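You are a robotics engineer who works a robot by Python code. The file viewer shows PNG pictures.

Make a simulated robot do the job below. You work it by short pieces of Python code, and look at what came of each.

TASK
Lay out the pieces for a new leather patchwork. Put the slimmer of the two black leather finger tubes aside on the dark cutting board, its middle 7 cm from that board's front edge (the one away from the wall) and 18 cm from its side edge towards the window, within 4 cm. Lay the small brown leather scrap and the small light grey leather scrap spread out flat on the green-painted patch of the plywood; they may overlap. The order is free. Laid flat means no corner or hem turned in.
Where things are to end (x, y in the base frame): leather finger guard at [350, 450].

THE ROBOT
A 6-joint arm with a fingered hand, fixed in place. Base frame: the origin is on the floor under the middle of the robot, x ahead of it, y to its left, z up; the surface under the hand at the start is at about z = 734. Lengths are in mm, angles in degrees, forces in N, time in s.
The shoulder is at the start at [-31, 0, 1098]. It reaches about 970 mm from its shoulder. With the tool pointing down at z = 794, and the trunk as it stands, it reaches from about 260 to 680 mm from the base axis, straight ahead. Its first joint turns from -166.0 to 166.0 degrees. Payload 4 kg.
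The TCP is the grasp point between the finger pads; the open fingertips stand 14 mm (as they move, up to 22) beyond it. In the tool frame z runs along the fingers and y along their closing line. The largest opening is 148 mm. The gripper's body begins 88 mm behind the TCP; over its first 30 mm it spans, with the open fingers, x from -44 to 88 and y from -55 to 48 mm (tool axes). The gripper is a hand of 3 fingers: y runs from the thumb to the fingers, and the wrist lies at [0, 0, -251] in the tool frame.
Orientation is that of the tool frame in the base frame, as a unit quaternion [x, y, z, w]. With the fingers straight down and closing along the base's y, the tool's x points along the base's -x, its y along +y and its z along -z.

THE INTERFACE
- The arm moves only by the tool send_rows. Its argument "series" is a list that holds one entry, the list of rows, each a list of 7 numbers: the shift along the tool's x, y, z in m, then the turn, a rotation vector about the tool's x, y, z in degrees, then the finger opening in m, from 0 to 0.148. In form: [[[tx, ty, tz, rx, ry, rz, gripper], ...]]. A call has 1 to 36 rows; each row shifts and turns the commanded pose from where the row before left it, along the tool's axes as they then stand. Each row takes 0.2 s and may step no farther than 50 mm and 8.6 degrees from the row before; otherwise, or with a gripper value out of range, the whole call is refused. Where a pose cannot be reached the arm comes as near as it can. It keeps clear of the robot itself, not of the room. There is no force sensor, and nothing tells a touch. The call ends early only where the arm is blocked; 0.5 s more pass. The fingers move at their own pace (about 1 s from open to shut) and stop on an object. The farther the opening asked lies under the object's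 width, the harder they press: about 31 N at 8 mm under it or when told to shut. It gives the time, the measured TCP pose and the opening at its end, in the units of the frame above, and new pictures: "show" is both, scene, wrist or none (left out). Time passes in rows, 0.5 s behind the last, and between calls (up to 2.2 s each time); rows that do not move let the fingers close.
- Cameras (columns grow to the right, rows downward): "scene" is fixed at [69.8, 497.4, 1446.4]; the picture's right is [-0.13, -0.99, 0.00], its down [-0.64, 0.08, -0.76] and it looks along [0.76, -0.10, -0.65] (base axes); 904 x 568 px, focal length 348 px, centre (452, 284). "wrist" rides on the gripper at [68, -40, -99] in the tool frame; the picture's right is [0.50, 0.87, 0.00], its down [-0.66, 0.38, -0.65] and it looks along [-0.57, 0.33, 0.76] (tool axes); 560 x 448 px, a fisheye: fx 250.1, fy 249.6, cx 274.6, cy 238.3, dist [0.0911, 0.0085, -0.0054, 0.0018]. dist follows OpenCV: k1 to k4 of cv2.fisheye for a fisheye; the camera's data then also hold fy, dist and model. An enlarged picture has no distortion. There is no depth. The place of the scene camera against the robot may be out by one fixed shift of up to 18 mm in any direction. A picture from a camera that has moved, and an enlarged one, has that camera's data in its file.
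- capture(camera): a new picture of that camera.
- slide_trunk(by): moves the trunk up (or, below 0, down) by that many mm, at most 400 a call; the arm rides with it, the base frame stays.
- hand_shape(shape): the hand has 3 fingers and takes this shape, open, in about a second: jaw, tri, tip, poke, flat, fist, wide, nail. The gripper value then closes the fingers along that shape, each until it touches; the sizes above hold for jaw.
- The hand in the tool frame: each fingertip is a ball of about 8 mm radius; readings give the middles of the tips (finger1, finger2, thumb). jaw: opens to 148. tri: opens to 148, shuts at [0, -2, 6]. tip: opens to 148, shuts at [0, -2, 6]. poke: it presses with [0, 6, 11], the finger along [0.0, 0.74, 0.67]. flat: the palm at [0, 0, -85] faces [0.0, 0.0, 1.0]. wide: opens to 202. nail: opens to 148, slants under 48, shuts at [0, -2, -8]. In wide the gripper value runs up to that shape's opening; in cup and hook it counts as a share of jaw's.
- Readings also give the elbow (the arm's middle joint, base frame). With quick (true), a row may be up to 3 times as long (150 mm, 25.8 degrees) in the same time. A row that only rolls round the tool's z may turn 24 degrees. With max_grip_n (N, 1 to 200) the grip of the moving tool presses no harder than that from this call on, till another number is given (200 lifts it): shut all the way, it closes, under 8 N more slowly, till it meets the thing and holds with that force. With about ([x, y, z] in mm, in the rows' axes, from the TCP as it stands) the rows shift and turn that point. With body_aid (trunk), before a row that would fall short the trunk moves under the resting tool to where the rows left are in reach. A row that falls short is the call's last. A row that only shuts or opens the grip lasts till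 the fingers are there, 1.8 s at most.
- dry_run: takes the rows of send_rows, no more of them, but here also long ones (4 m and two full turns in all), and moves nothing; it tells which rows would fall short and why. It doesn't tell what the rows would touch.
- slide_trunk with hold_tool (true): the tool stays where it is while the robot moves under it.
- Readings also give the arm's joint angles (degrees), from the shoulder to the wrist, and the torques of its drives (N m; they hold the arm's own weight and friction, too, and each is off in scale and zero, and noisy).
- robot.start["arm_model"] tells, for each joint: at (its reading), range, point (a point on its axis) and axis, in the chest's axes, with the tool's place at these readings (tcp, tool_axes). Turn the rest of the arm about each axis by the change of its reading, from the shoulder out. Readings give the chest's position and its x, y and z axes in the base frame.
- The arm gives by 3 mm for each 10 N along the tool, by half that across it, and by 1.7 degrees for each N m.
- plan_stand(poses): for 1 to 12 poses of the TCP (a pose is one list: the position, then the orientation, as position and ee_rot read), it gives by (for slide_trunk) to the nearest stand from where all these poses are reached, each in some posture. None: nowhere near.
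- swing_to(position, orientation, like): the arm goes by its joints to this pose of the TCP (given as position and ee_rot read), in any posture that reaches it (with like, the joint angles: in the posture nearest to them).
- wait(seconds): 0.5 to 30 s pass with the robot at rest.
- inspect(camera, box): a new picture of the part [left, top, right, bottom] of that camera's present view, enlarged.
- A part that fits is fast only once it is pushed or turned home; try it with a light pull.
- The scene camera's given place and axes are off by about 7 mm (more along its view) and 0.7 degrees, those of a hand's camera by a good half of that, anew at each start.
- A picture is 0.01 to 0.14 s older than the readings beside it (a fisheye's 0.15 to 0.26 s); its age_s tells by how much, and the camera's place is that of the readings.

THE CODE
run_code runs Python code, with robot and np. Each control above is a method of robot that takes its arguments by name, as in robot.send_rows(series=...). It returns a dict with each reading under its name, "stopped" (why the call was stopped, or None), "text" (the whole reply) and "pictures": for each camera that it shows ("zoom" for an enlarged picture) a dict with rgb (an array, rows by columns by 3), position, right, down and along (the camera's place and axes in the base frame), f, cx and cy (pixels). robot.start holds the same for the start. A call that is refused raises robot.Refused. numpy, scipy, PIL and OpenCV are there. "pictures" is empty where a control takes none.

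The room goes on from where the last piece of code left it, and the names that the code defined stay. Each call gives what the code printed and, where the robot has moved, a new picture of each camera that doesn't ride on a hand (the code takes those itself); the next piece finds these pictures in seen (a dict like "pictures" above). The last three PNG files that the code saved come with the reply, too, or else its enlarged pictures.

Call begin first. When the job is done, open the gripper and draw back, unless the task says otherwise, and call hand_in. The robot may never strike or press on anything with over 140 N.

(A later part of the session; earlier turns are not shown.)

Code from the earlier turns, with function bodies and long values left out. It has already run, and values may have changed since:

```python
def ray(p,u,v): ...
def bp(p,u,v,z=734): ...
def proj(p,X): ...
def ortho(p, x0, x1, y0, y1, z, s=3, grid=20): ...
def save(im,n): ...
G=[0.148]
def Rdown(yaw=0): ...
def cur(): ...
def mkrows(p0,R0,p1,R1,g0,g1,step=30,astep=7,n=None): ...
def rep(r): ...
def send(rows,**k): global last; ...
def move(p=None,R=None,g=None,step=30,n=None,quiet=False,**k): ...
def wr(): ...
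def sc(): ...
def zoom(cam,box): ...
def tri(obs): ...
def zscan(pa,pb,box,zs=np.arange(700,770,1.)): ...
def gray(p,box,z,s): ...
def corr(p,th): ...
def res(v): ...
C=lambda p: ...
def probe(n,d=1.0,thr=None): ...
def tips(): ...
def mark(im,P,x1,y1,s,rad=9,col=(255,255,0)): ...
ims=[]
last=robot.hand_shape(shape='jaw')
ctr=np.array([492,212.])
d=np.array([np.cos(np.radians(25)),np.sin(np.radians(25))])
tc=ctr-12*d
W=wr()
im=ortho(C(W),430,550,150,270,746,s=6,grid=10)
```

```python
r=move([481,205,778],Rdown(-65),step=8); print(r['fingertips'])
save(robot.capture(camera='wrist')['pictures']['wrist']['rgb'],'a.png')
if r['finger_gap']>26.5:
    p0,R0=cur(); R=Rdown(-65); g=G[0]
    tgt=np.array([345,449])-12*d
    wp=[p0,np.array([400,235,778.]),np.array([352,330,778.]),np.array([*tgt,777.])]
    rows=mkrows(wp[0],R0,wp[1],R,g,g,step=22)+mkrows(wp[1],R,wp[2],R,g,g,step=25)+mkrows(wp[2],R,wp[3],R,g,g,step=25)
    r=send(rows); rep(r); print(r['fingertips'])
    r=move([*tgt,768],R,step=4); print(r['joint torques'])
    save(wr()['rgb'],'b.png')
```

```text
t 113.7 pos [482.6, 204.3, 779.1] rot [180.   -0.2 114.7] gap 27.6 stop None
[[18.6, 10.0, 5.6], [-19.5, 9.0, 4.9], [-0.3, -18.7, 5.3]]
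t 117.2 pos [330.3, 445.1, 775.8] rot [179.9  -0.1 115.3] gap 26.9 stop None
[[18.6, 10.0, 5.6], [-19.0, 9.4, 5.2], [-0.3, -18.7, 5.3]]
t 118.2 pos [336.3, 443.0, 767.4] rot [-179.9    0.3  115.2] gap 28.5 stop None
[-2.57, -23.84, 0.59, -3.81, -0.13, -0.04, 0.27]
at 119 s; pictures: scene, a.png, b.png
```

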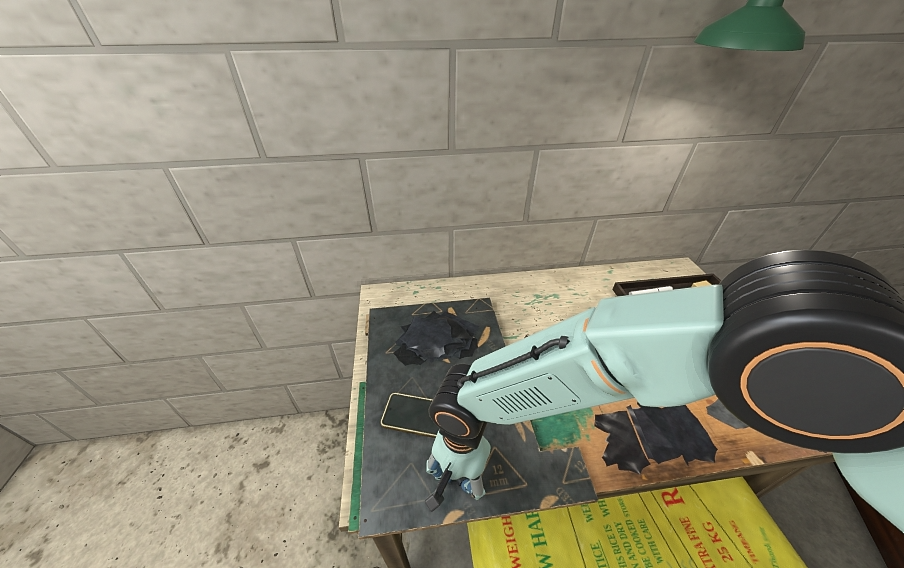

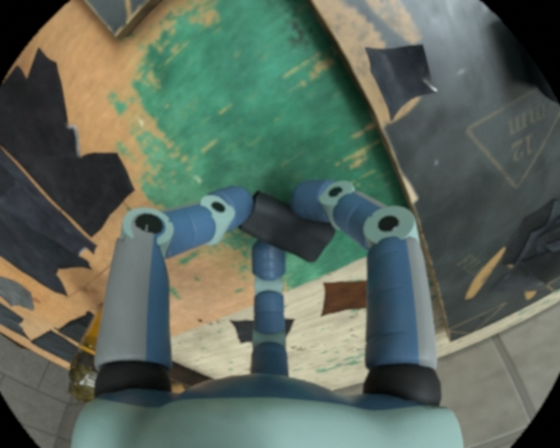

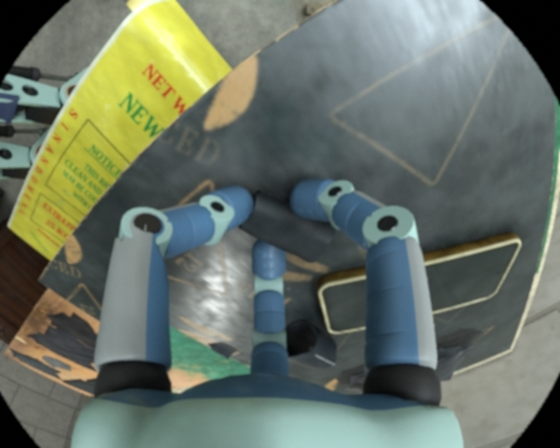

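```python
for g in [0.033,0.042,0.05]: r=send([[0,0,0,0,0,0,g]]); 
rep(r)
move([336,443,800],step=10); move([350,443,860],step=20,g=0.1)
W=wr(); save(W['rgb'],'a.png'); save(ortho(C(W),250,480,330,660,750,s=3),'b.png')
```

```text
t 121.0 pos [336.2, 442.9, 767.1] rot [-179.9    0.3  115.2] gap 49.6 stop None
t 122.3 pos [337.6, 442.5, 800.3] rot [-179.9    0.3  115.2] gap 49.5 stop None
t 123.5 pos [348.0, 442.8, 859.8] rot [-179.9    0.3  115.2] gap 98.0 stop None
at 124 s; pictures: scene, a.png, b.png
```

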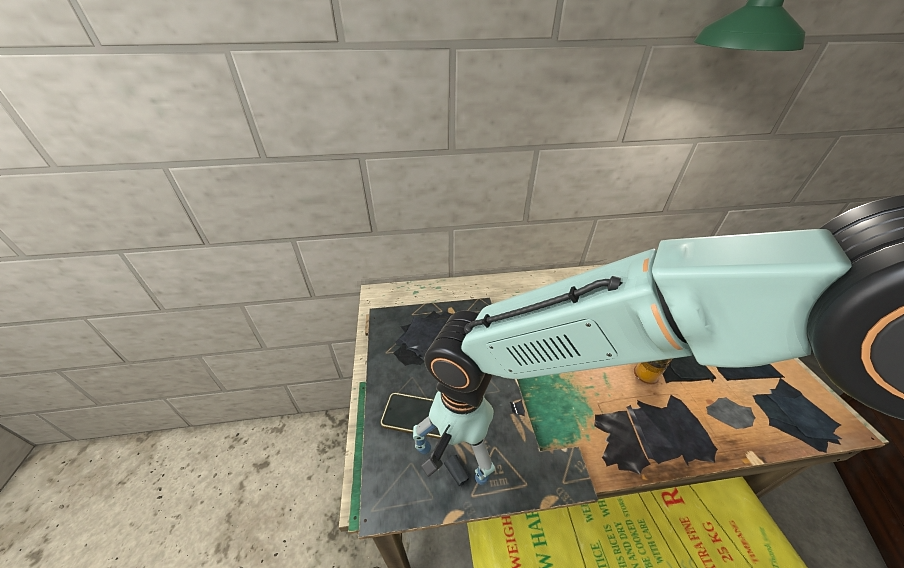

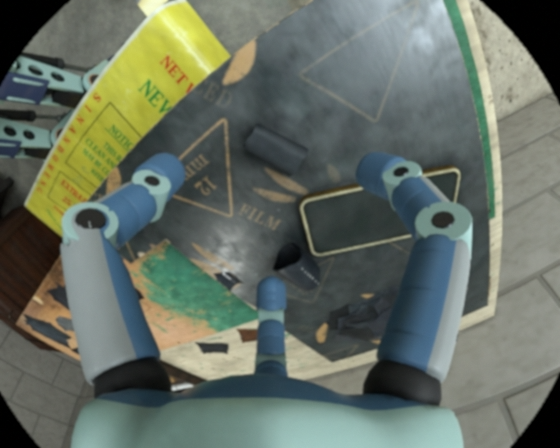

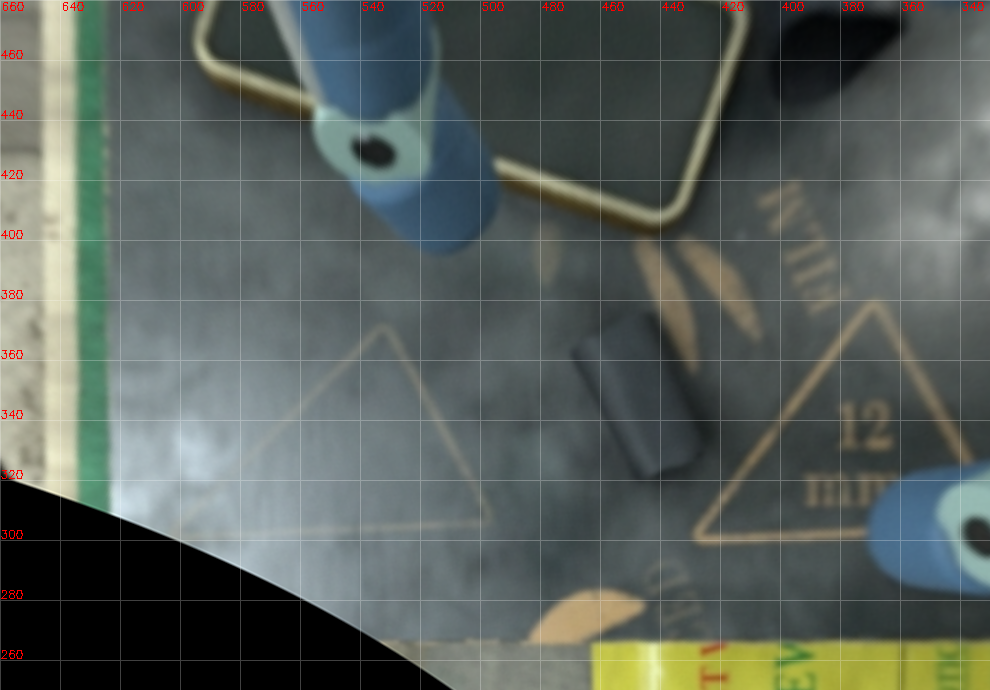

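```python
move([480,330,870],Rdown(-50),g=0.148)
move([635,200,850],Rdown(0))
W=wr(); u,v=proj(C(W),[635,200,724])[0]
Zb=zoom('wrist',[u-90,v-80,u+90,v+80])
save(ortho(C(Zb),560,710,110,300,724.6,s=5,grid=10),'a.png')
move([500,100,900],Rdown(0))
move([390,-150,890],Rdown(0))
W=wr(); Wg=W; u,v=proj(C(W),[390,-160,735])[0]
Zg=zoom('wrist',[u-100,v-90,u+100,v+90])
save(ortho(C(Zg),320,470,-250,-70,735.6,s=5,grid=10),'b.png')
save(W['rgb'],'c.png')
```

```text
t 125.6 pos [479.7, 328.6, 869.6] rot [179.9  -0.  129.7] gap 147.3 stop None
t 127.6 pos [636.0, 201.4, 850.3] rot [ 179.8   -0.1 -179.9] gap 147.3 stop None
t 129.8 pos [499.4, 100.1, 899.6] rot [180.   0. 180.] gap 147.3 stop None
t 132.3 pos [390.1, -150.8, 892.6] rot [180.   -0.1 180. ] gap 147.3 stop None
at 133 s; pictures: scene, a.png, b.png, c.png
```

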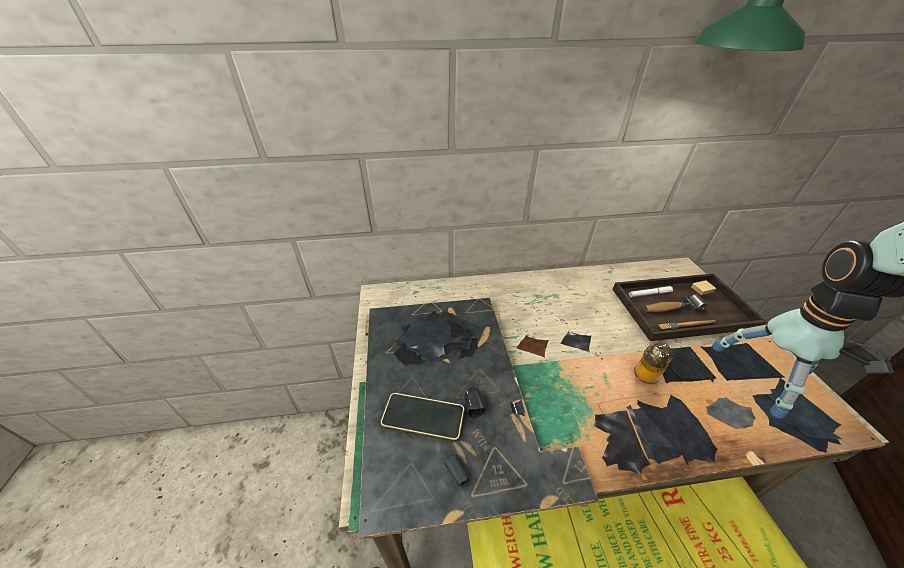

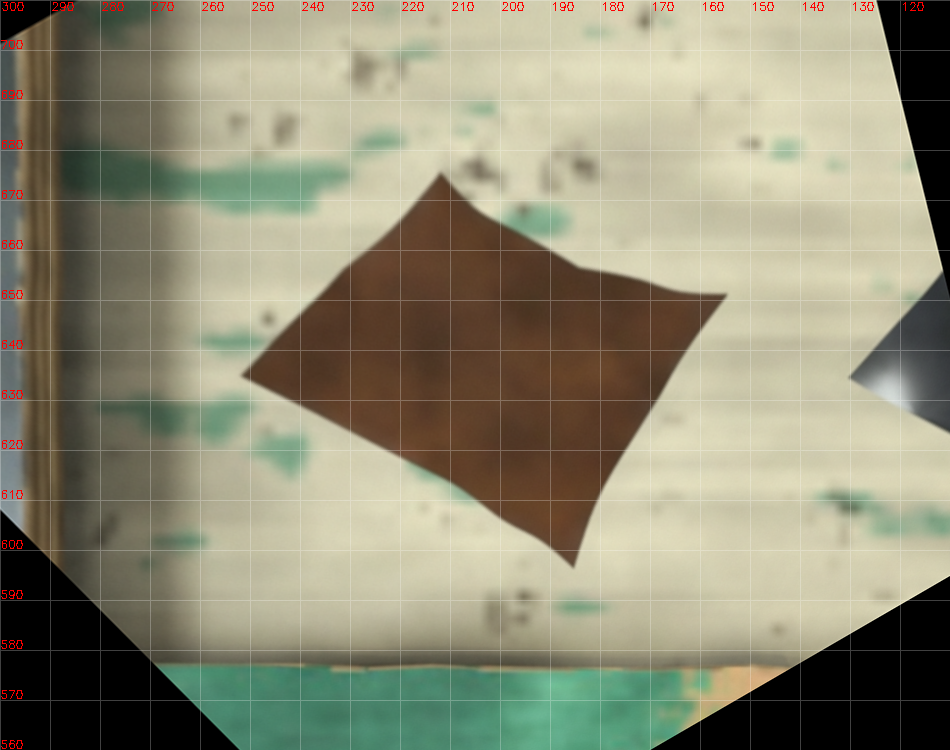

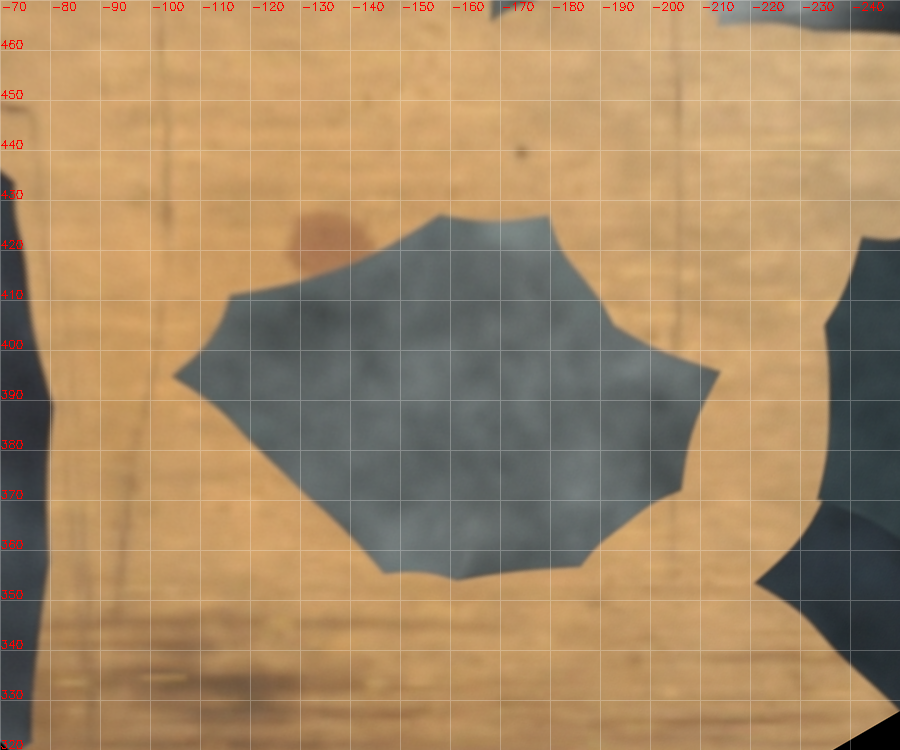

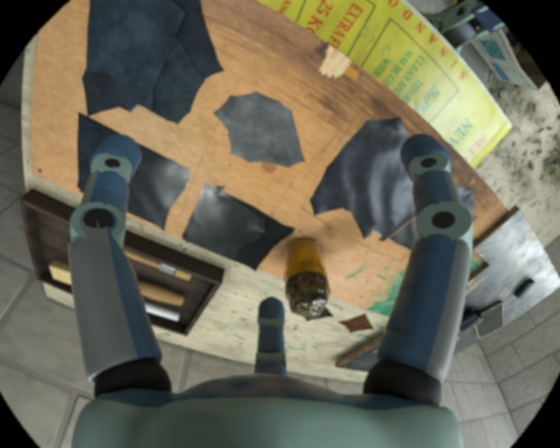

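```python
move([391,-161,800],Rdown(0),g=0.033,max_grip_n=20)
move([391,-161,770],Rdown(0),step=10)
move([391,-161,759],Rdown(0),step=4)
probe(7,1.0,thr=2.0)
save(wr()['rgb'],'a.png')
```

```text
t 134.0 pos [391.6, -160.6, 799.2] rot [180.    0.1 179.9] gap 88.6 stop None
t 135.3 pos [391.2, -160.7, 769.5] rot [180.    0.2 179.9] gap 31.6 stop None
t 136.2 pos [390.1, -160.4, 757.6] rot [-180.    -0.3  179.9] gap 31.5 stop None
756.6 [388.9, -161.5, 757.7] lag 1.1 tipz [6.4 6.  6.5] gap 31.5 tq [-20.59  -1.79   0.07] None
755.6 [390.0, -160.6, 756.7] lag 1.1 tipz [6.4 6.  6.5] gap 31.5 tq [-20.7   -2.04  -0.02] None
754.6 [390.5, -161.1, 756.4] lag 1.8 tipz [6.4 6.2 6.5] gap 31.5 tq [-19.71  -1.87  -0.02] None
753.6 [390.6, -161.1, 756.1] lag 2.5 tipz [6.4 6.3 6.5] gap 32.5 tq [-19.29  -1.64  -0.11] None
at 139 s; pictures: scene, a.png
```

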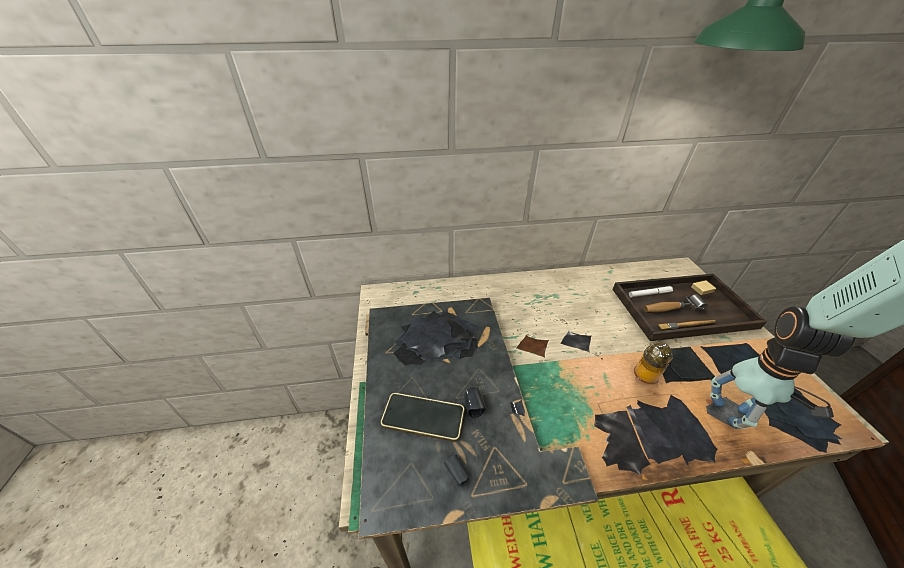

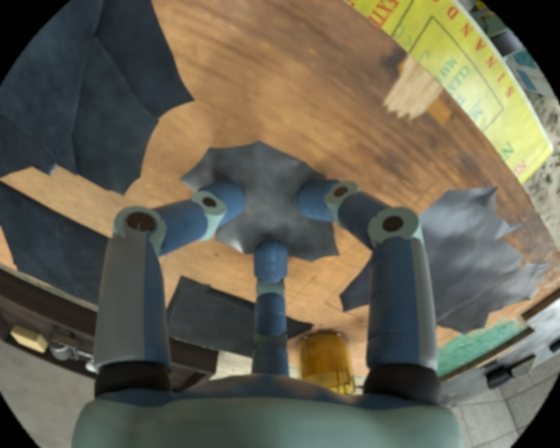

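```python
ims=[]
for g in [0.022,0.012,0.0]:
    r=send([[0,0,0,0,0,0,g]],max_grip_n=20); rep(r); print(r['fingertips'],r['joint torques'])
    robot.wait(seconds=0.5)
    ims.append(zoom('wrist',[170,120,370,300])['rgb'])
save(np.hstack(ims),'a.png')
save(zoom('scene',[690,375,780,445])['rgb'],'b.png')
```

```text
t 139.4 pos [390.2, -161.8, 755.8] rot [-180.    -0.3  179.9] gap 23.0 stop None
[[12.3, 7.3, 3.2], [-13.1, 7.5, 3.0], [-0.3, -15.0, 4.9]] [0.61, -20.05, 0.64, -1.76, -0.01, 0.02, 0.23]
t 141.2 pos [390.4, -161.9, 755.8] rot [-180.    -0.3  179.9] gap 14.1 stop None
[[10.3, 5.5, 5.3], [-10.5, 6.0, 5.6], [0.3, -12.8, 5.0]] [1.21, -20.0, 1.0, -2.11, -0.02, 0.03, 0.29]
t 142.5 pos [391.3, -160.2, 756.6] rot [-180.    -0.1  179.9] gap 0.0 stop None
[[7.5, 4.3, 6.8], [-7.5, 5.0, 7.6], [0.9, -6.8, 7.1]] [1.9, -17.79, 0.71, 0.06, -0.21, 0.4, 0.24]
at 143 s; pictures: scene, a.png, b.png
```

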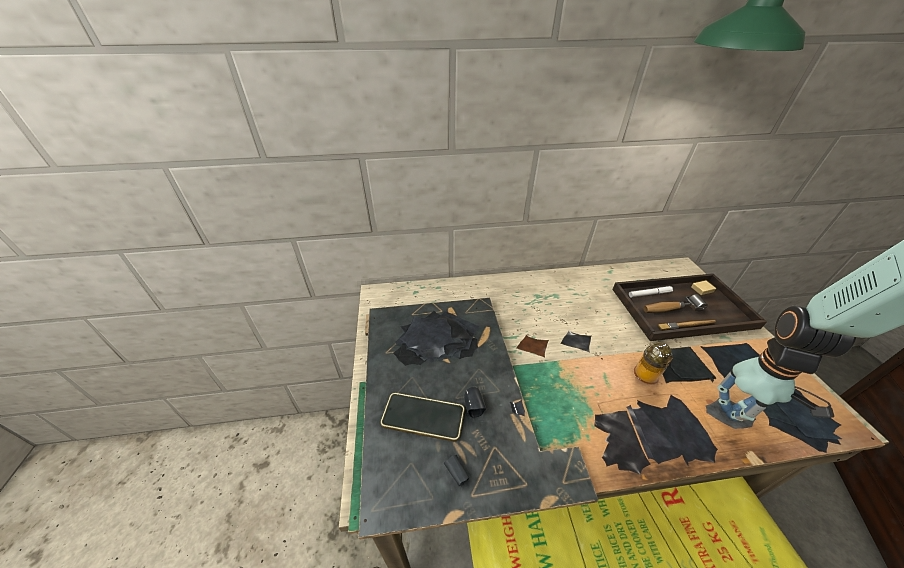

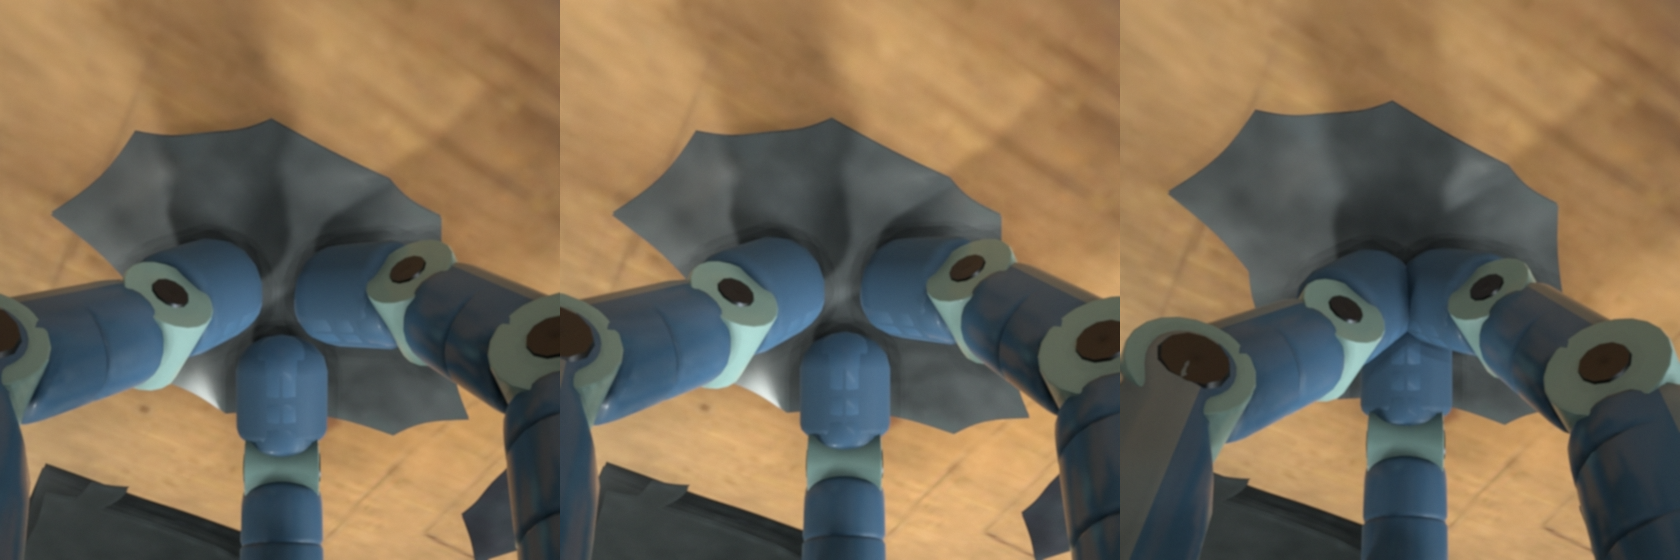

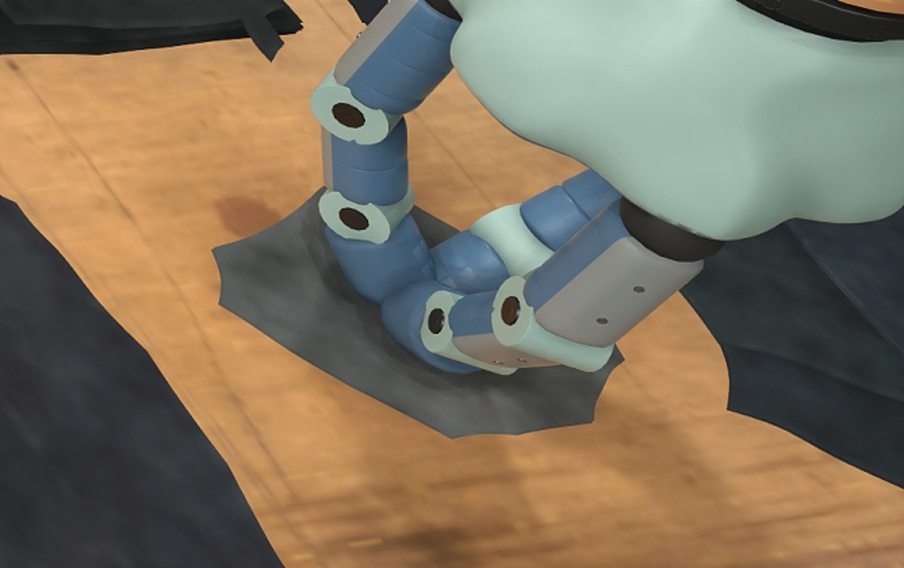

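```python
r=send([[0,0,-0.005,0,0,0,0.]]*4); rep(r)
robot.wait(seconds=0.5)
save(zoom('wrist',[170,120,370,300])['rgb'],'a.png')
save(zoom('scene',[690,375,780,445])['rgb'],'b.png')
```

```text
t 144.3 pos [391.4, -161.2, 775.1] rot [180.   -0.2 180. ] gap 0.0 stop None
at 146 s; pictures: scene, a.png, b.png
```

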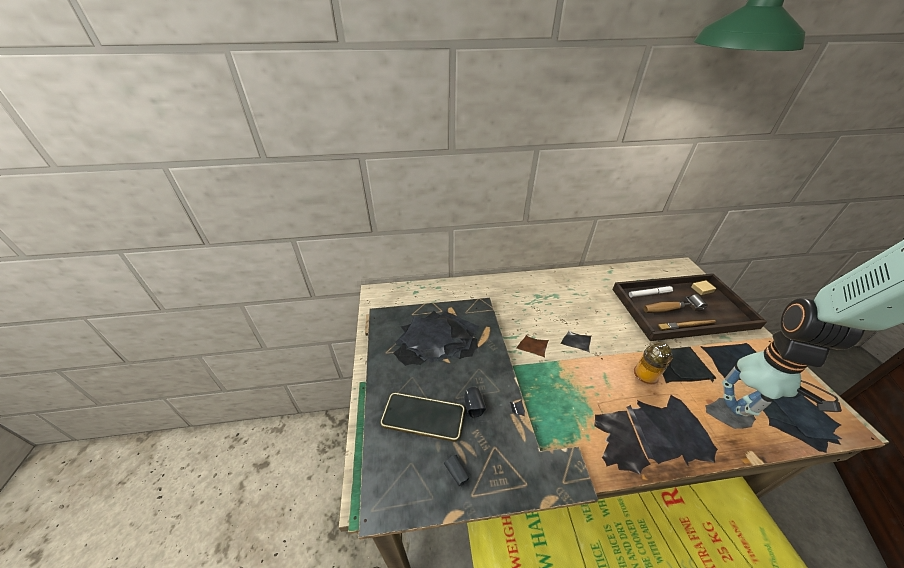

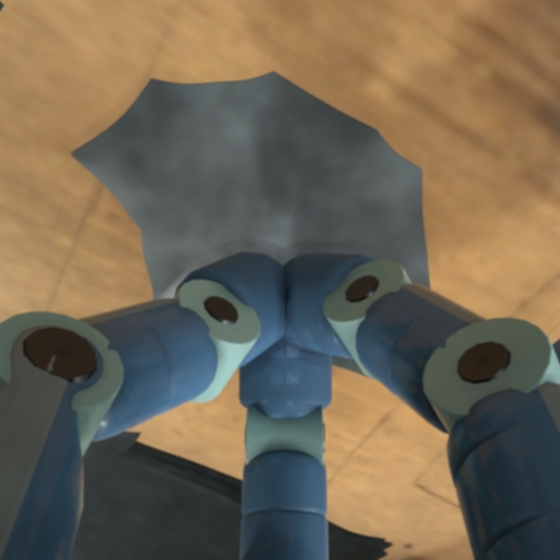

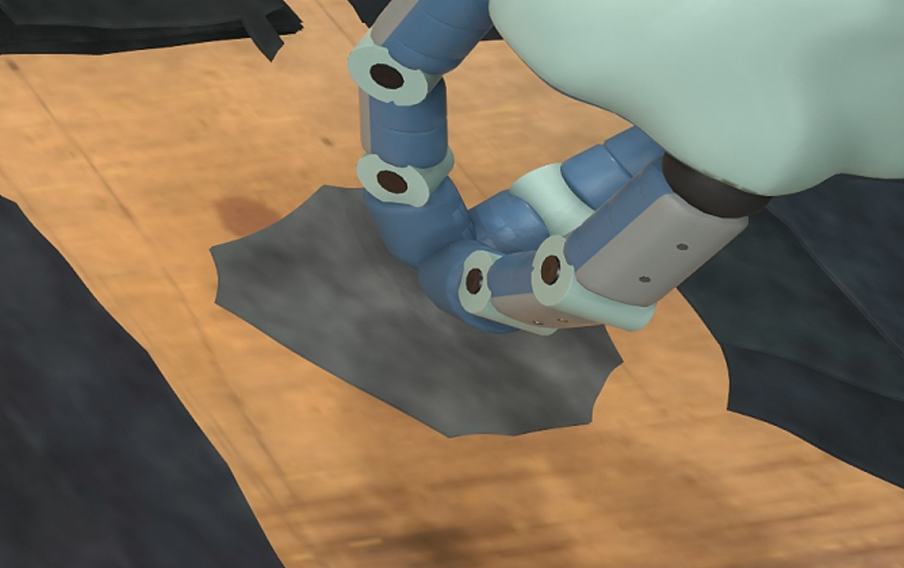

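```python
move([391,-161,800],Rdown(0),g=0.05,max_grip_n=200)
def tipinfo(r):
    t=np.array(r['fingertips']); return 'gap %.1f r %s z %s'%(r['finger_gap'],np.hypot(t[:,0],t[:,1]).round(1),t[:,2])
for g in np.arange(0.044,-0.001,-0.004):
    g=max(0,float(g)); r=send([[0,0,0,0,0,0,g]]); a=tipinfo(r); t=r['clock']; r=robot.wait(seconds=0.5); print(round(g,3),t,a,'|',tipinfo(r))
```

```text
t 148.6 pos [390.1, -159.2, 799.5] rot [180.   -0.2 180. ] gap 22.1 stop None
0.044 149.8 gap 41.8 r [30.5 29.5 30.6] z [5.9 6.5 6.3] | gap 43.1 r [30.5 29.9 30.6] z [5.9 6.1 6.3]
0.04 151.0 gap 39.9 r [25.7 25.2 26.5] z [5.3 4.6 4.6] | gap 40.3 r [27.4 28.3 26.5] z [5.5 5.9 5.1]
0.036 152.3 gap 34.9 r [25.8 26.1 25.7] z [5.7 6.2 6. ] | gap 35.2 r [25.8 26.1 25.7] z [5.7 6.2 6. ]
0.032 153.5 gap 32.1 r [21.4 19.3 21.9] z [4.1 4.1 4.7] | gap 32.7 r [25. 24. 24.] z [5.  7.1 6.6]
0.028 154.9 gap 27.2 r [17.2 17.4 18.6] z [4.  4.2 4.7] | gap 28.5 r [22.1 22.3 21.6] z [6.3 5.3 5.9]
0.024 156.1 gap 23.6 r [15.  15.7 17. ] z [4.1 3.9 5.6] | gap 24.4 r [19.2 19.6 20. ] z [5.6 5.  6.4]
0.02 157.5 gap 20.5 r [12.  14.6 14.6] z [2.2 3.  4.1] | gap 19.9 r [18.4 17.4 18.6] z [5.2 5.8 6.2]
0.016 158.7 gap 17.0 r [6.4 6.3 8.7] z [1.  0.6 2. ] | gap 16.2 r [14.9 16.5 16.2] z [5.5 6.3 6.5]
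0.012 160.1 gap 12.5 r [ 7.   8.7 10.4] z [2.7 3.1 4.1] | gap 11.8 r [13.3 13.8 14.3] z [6.  5.4 6.3]
0.008 161.3 gap 9.7 r [ 9.9  8.5 10. ] z [3.6 3.9 4.2] | gap 8.2 r [11.  11.1 11.9] z [6.2 4.9 6. ]
0.004 162.8 gap 6.8 r [7.2 6.5 6.8] z [4.4 3.7 3.9] | gap 5.8 r [7.2 6.3 6.8] z [4.4 4.4 3.9]
0 164.0 gap 0.0 r [5.2 5.8 6.7] z [6.3 5.7 6. ] | gap 0.0 r [5.2 5.8 4.8] z [6.3 5.7 4.2]
at 164 s; pictures: scene
```

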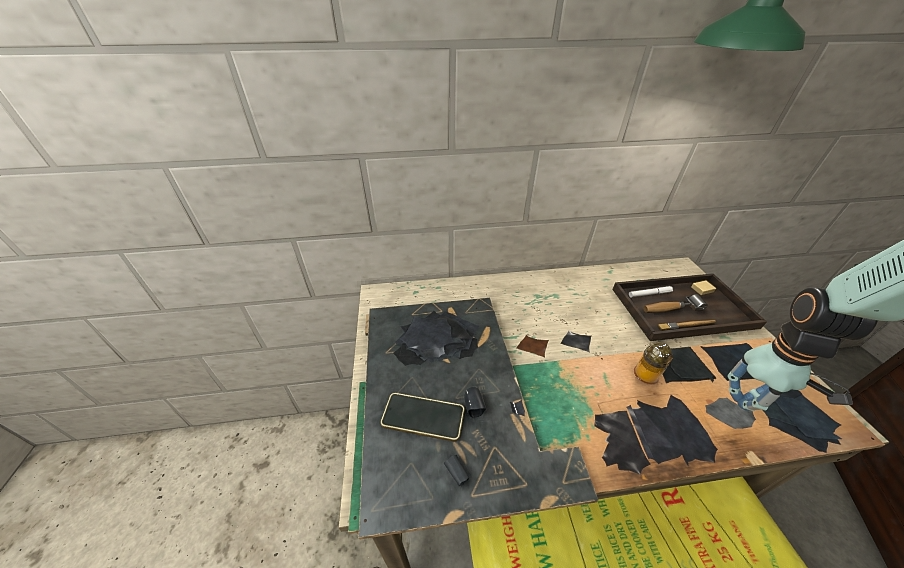

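```python
def setg(g,**k):
    r=send([[0,0,0,0,0,0,g]],**k); return r
setg(0.048)
move([388,-163,800],Rdown(88))
move([388,-163,772],Rdown(88),step=10)
move([388,-163,760],Rdown(88),step=4)
probe(8,1.0,thr=2.0)
W=wr(); im=ortho(C(W),320,470,-250,-70,736,s=4,grid=10); mark(im,tips(),470,-70,4); save(im,'b.png'); save(W['rgb'],'a.png')
```

```text
t 168.0 pos [391.3, -161.5, 801.9] rot [-179.4   -1.9 -119.3] gap 46.7 stop None
t 168.5 pos [388.3, -158.6, 798.1] rot [-179.6   -2.8 -116.5] gap 46.7 stop None
t 169.4 pos [389.3, -158.5, 788.2] rot [-179.2   -3.7 -112.4] gap 46.7 stop None
787.2 [389.2, -158.4, 788.2] lag 1.0 tipz [6.6 6.3 6.1] gap 46.7 tq [-20.13  -1.87   0.01] None
786.2 [390.3, -158.1, 786.3] lag 0.1 tipz [6.6 6.3 6.1] gap 46.7 tq [-19.72  -2.69  -0.09] None
785.2 [389.9, -157.9, 785.1] lag -0.1 tipz [6.6 6.3 6.1] gap 46.7 tq [-19.66  -2.92  -0.04] None
784.2 [388.7, -157.7, 785.7] lag 1.5 tipz [6.6 6.3 6.1] gap 46.7 tq [-20.    -2.    -0.07] None
783.2 [389.5, -157.8, 784.5] lag 1.3 tipz [6.6 6.3 6.1] gap 46.7 tq [-19.93  -2.46  -0.06] None
782.2 [391.0, -158.0, 782.6] lag 0.4 tipz [6.6 6.3 6.1] gap 46.7 tq [-19.71  -1.93  -0.07] None
781.2 [390.1, -158.0, 781.0] lag -0.2 tipz [6.6 6.3 6.1] gap 46.7 tq [-20.38  -2.14   0.03] None
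780.2 [390.5, -157.6, 781.2] lag 1.0 tipz [6.6 6.3 6.1] gap 46.7 tq [-19.89  -1.76  -0.17] None
at 173 s; pictures: scene, b.png, a.png
```

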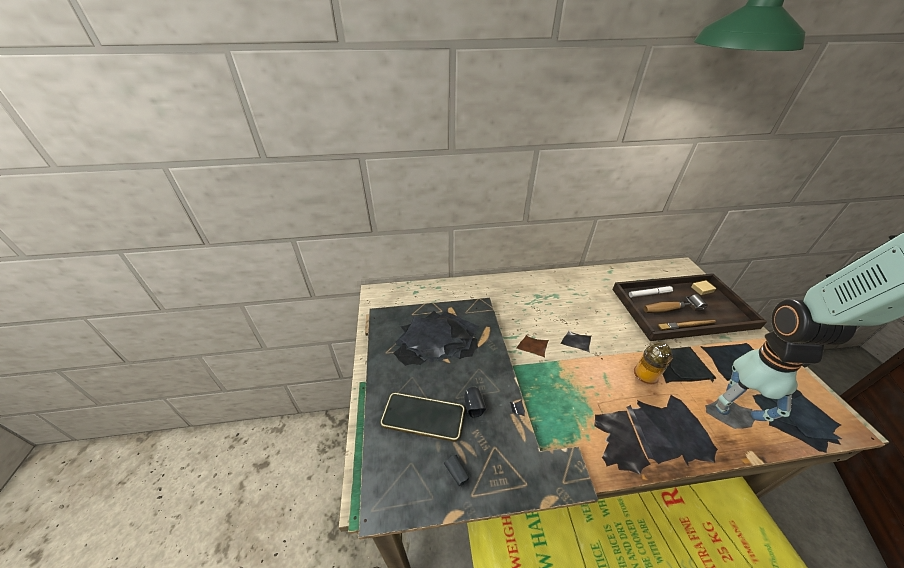

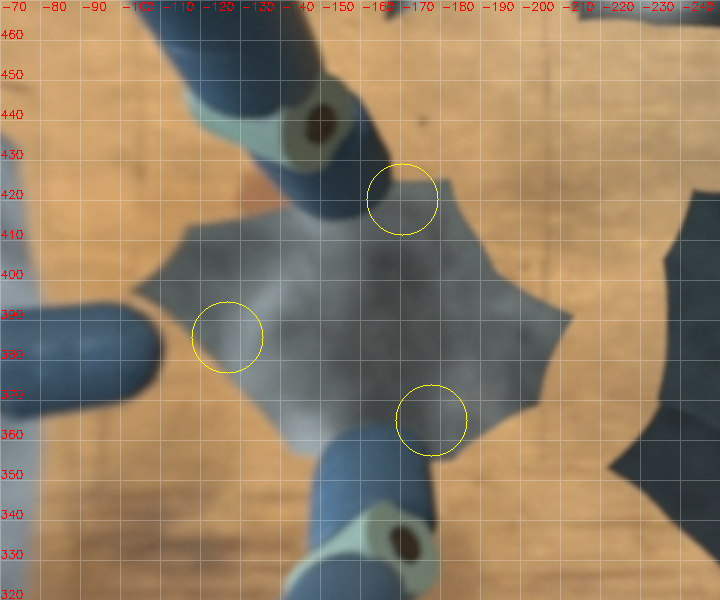

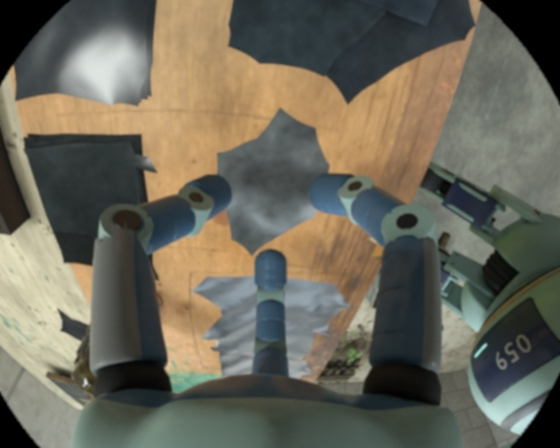

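```python
print(last['joint angles'])
move([388,-163,795],Rdown(40))
move([388,-163,795],Rdown(-30))
move([388,-162,772],Rdown(-30),step=10)
move([388,-162,760],Rdown(-30),step=4)
probe(8,1.0,thr=2.0)
W=wr(); im=ortho(C(W),320,470,-250,-70,736,s=4,grid=10); mark(im,tips(),470,-70,4); save(im,'b.png'); save(W['rgb'],'a.png')
```

```text
[18.2, 35.7, 0.0, 114.9, -3.1, 20.5, -172.7]
t 174.9 pos [386.9, -164.4, 794.1] rot [ 179.9   -0.2 -140. ] gap 46.7 stop None
t 177.2 pos [389.0, -161.5, 796.3] rot [180.    0.  149.9] gap 46.7 stop None
t 178.1 pos [388.1, -162.0, 772.6] rot [180.    0.  150.1] gap 46.7 stop None
t 179.2 pos [387.9, -163.3, 759.5] rot [-180.    -0.1  150. ] gap 46.7 stop None
758.5 [386.9, -163.3, 757.3] lag -1.2 tipz [6.6 6.3 6.1] gap 46.7 tq [-20.55  -1.76   0.02] None
757.5 [386.7, -162.4, 756.2] lag -1.3 tipz [6.6 6.3 6.1] gap 46.7 tq [-20.65  -2.27   0.03] None
756.5 [386.7, -162.5, 756.3] lag -0.2 tipz [6.6 6.3 6.1] gap 46.5 tq [-20.48  -0.58  -0.03] None
755.5 [388.5, -162.6, 755.4] lag -0.1 tipz [6.6 5.9 6.1] gap 46.6 tq [-19.65  -1.38   0.08] None
754.5 [388.5, -162.6, 754.9] lag 0.4 tipz [4.7 6.2 5. ] gap 49.5 tq [-18.07  -1.51   0.09] None
753.5 [387.7, -162.2, 754.2] lag 0.7 tipz [2.5 3.  4. ] gap 43.7 tq [-18.78  -2.15  -0.06] None
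752.5 [388.0, -162.5, 754.6] lag 2.1 tipz [4.3 5.8 5. ] gap 37.7 tq [-17.95  -0.92  -0.06] None
at 184 s; pictures: scene, b.png, a.png
```

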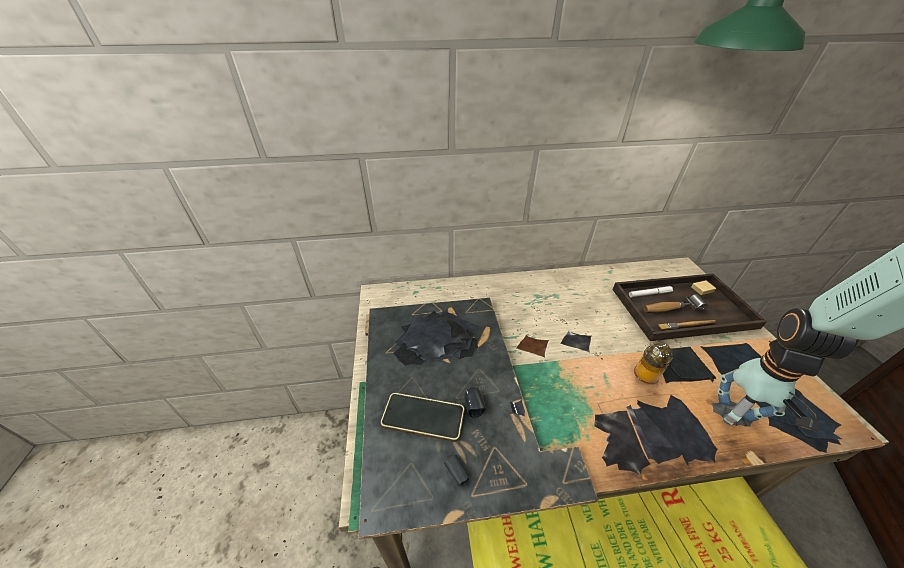

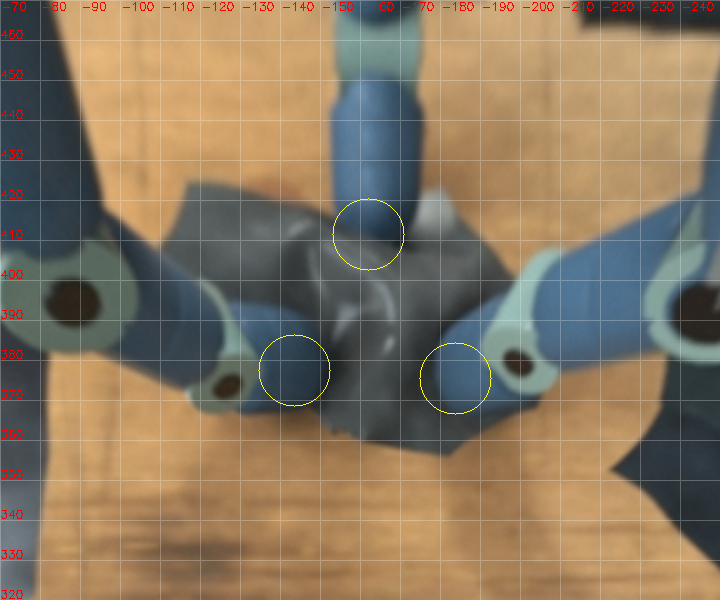

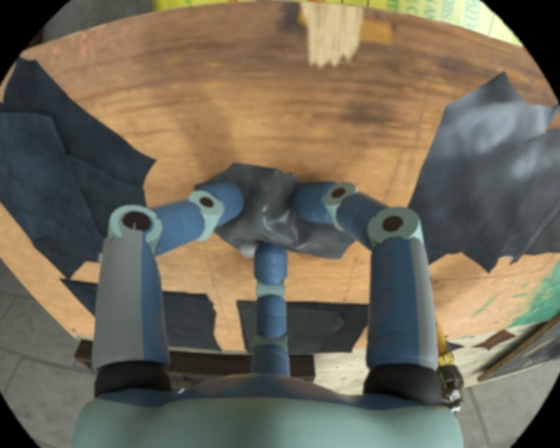

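```python
r=send([[0,0,0.001,0,0,0,0.0],[0,0,0,0,0,0,0.0],[0,0,0,0,0,0,0.0]]); rep(r); print(tipinfo(r),r['joint torques'])
r=robot.wait(seconds=0.5); print(tipinfo(r))
save(zoom('wrist',[170,120,370,300])['rgb'],'a.png')
save(zoom('scene',[690,375,780,445])['rgb'],'b.png')
```

```text
t 185.2 pos [387.8, -161.9, 752.2] rot [180.    0.  150.2] gap 21.0 stop None
gap 21.0 r [ 8.2  8.9 11. ] z [0.  0.2 1.7] [1.12, -18.62, 0.65, -0.85, 0.1, 0.04, 0.26]
gap 20.6 r [ 8.2  8.9 11. ] z [0.  0.2 1.7]
at 186 s; pictures: scene, a.png, b.png
```

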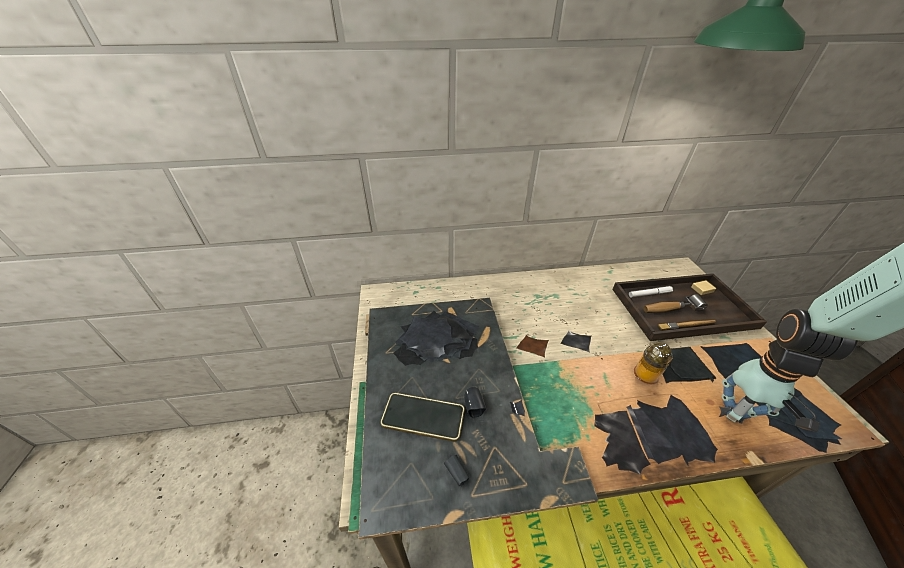

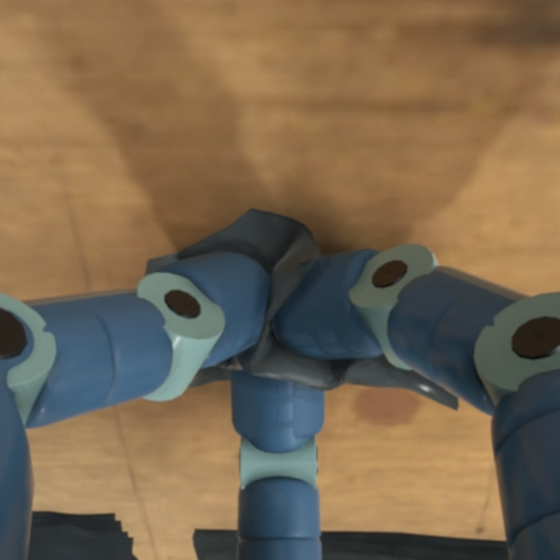

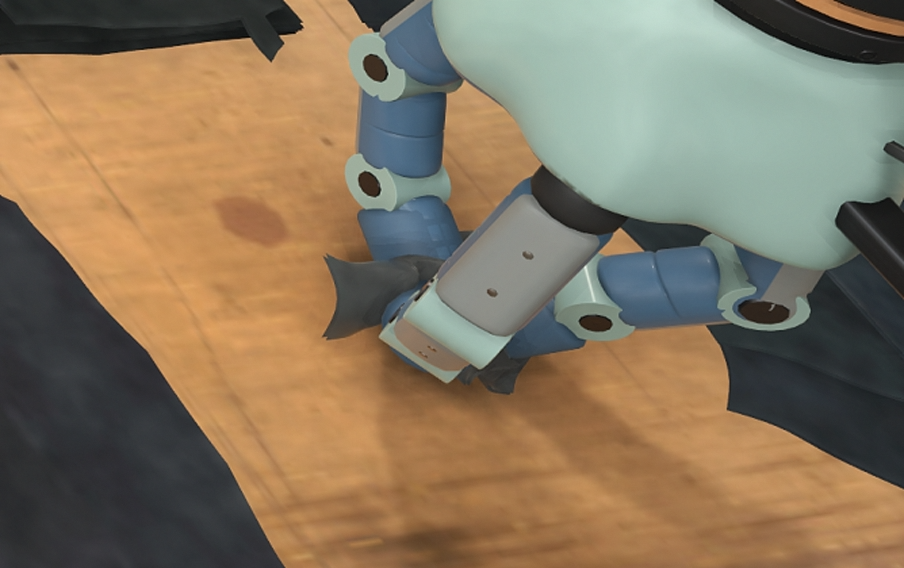

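```python
r=send([[0,0,-0.006,0,0,0,0.]]*4+[[0,0,-0.012,0,0,0,0.]]*3); rep(r); print(tipinfo(r))
save(wr()['rgb'],'a.png')
save(zoom('scene',[690,350,810,445])['rgb'],'b.png')
```

```text
t 187.4 pos [388.3, -162.2, 811.8] rot [180.    0.1 150. ] gap 19.9 stop None
gap 19.9 r [ 8.2  8.4 11. ] z [0.  0.9 1.7]
at 188 s; pictures: scene, a.png, b.png
```

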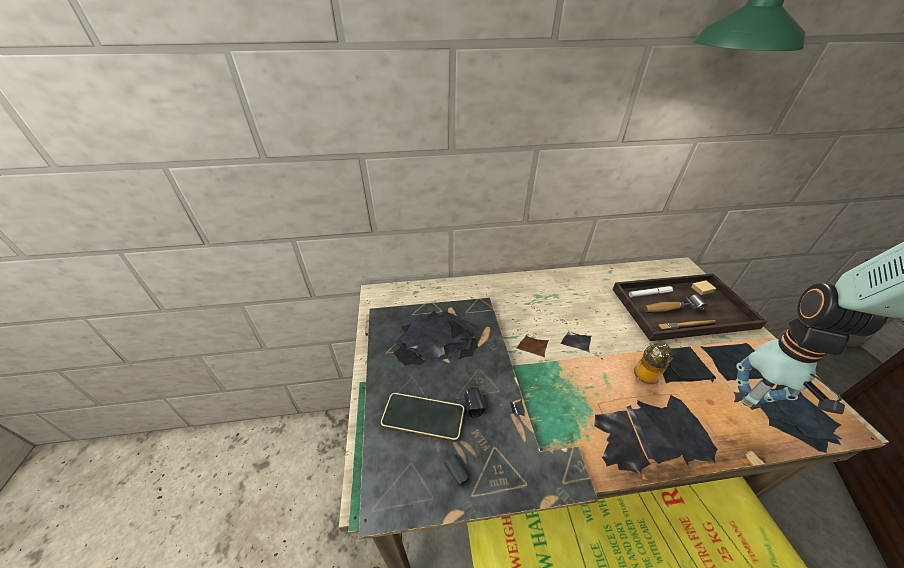

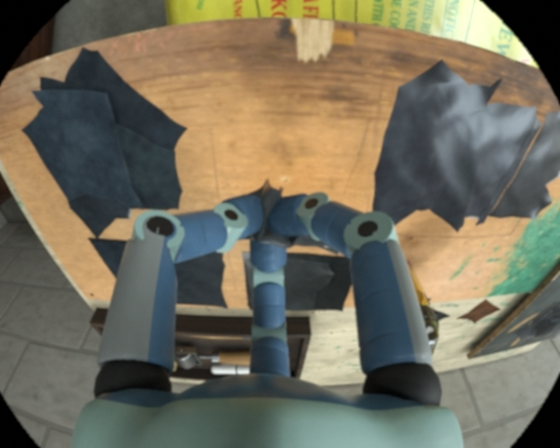

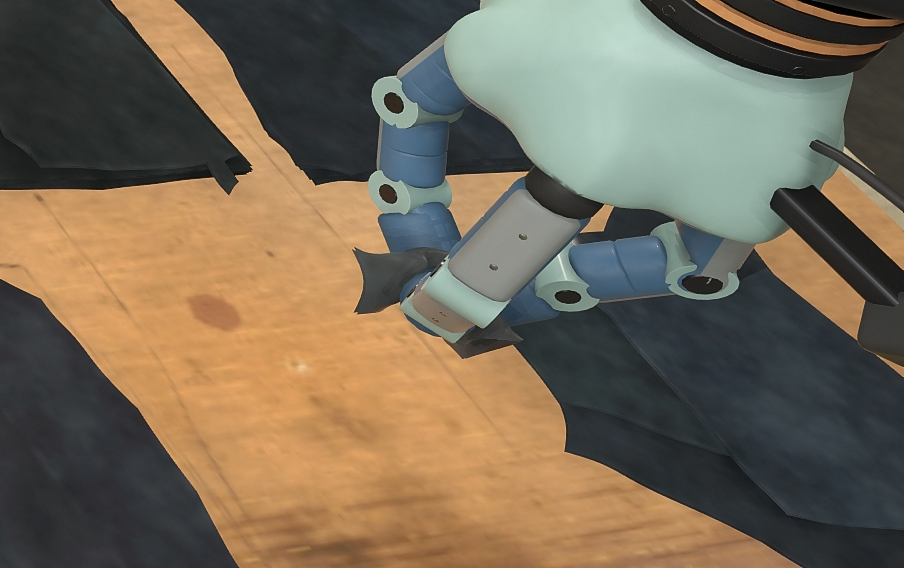

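```python
p0,R0=cur()
rows=mkrows(p0,R0,np.array([390,80,812.]),Rdown(-80),0,0,step=25)+mkrows(np.array([390,80,812.]),Rdown(-80),np.array([440,229,805.]),Rdown(-120),0,0,step=22)
r=send(rows); rep(r); print(tipinfo(r))
move([440,229,785],Rdown(-120),step=8)
save(wr()['rgb'],'a.png')
save(zoom('scene',[505,360,615,460])['rgb'],'b.png')
```

```text
t 191.9 pos [437.2, 229.0, 803.4] rot [-179.9   -0.2   60.4] gap 18.6 stop None
gap 18.6 r [ 7.7  8.4 11.8] z [ 0.1 -0.1  3.2]
t 192.8 pos [440.2, 228.1, 785.1] rot [-179.8    0.3   60. ] gap 18.6 stop None
at 193 s; pictures: scene, a.png, b.png
```

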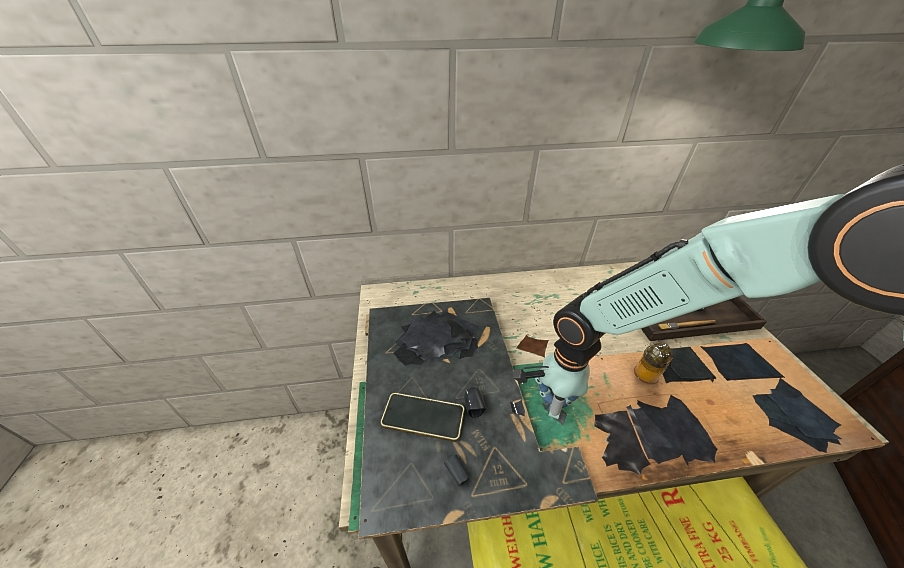

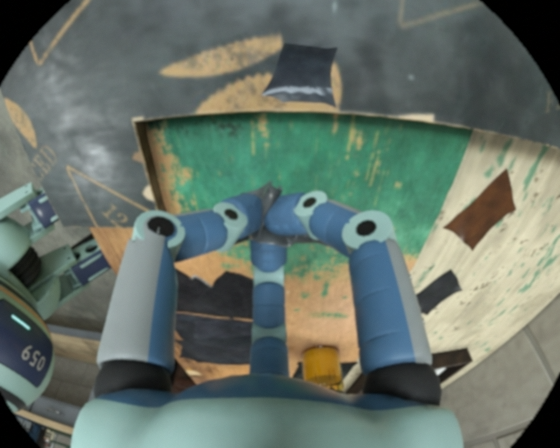

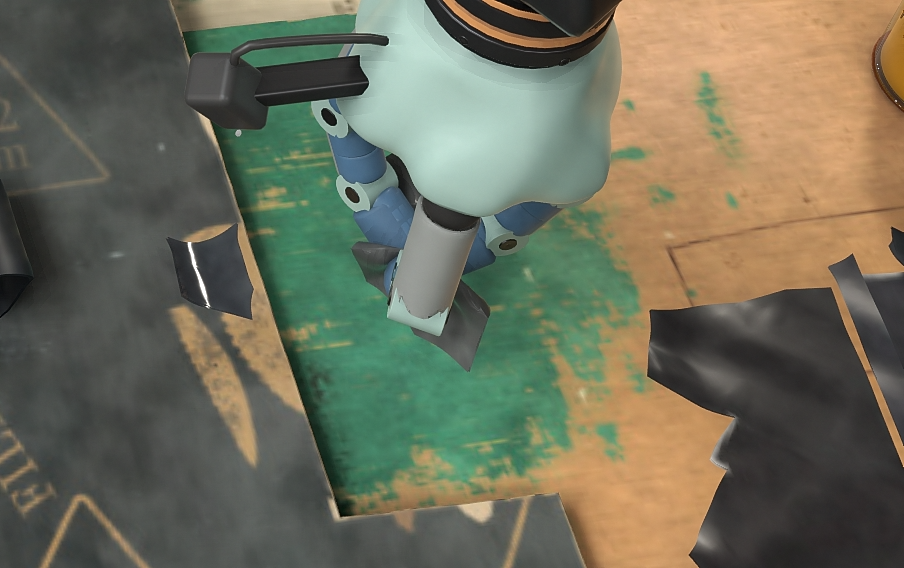

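```python
move([440,229,765],Rdown(-120),step=6)
move([440,229,757],Rdown(-120),step=3)
ims=[]
for g in [0.026,0.036,0.050]:
    r=setg(g); r=robot.wait(seconds=0.5); rep(r); print(tipinfo(r))
    ims.append(zoom('wrist',[170,120,370,300])['rgb'])
save(np.hstack(ims),'a.png')
save(zoom('scene',[505,360,615,460])['rgb'],'b.png')
```

```text
t 194.5 pos [438.9, 228.3, 764.0] rot [179.5   0.   59.9] gap 18.6 stop None
t 195.4 pos [441.6, 230.9, 757.9] rot [-179.9    0.2   60. ] gap 18.6 stop None
t 197.2 pos [441.5, 230.9, 757.6] rot [-179.9    0.4   59.9] gap 27.1 stop None
gap 27.1 r [20.9 21.3 20. ] z [5.7 6.1 6.3]
t 198.3 pos [441.5, 230.9, 757.6] rot [-179.9    0.4   59.9] gap 37.0 stop None
gap 37.0 r [25.3 26.  26.5] z [6.9 6.  5.6]
t 199.4 pos [441.5, 230.9, 757.6] rot [-179.9    0.4   59.9] gap 50.8 stop None
gap 50.8 r [32.8 32.3 33. ] z [6.1 6.4 6. ]
at 199 s; pictures: scene, a.png, b.png
```

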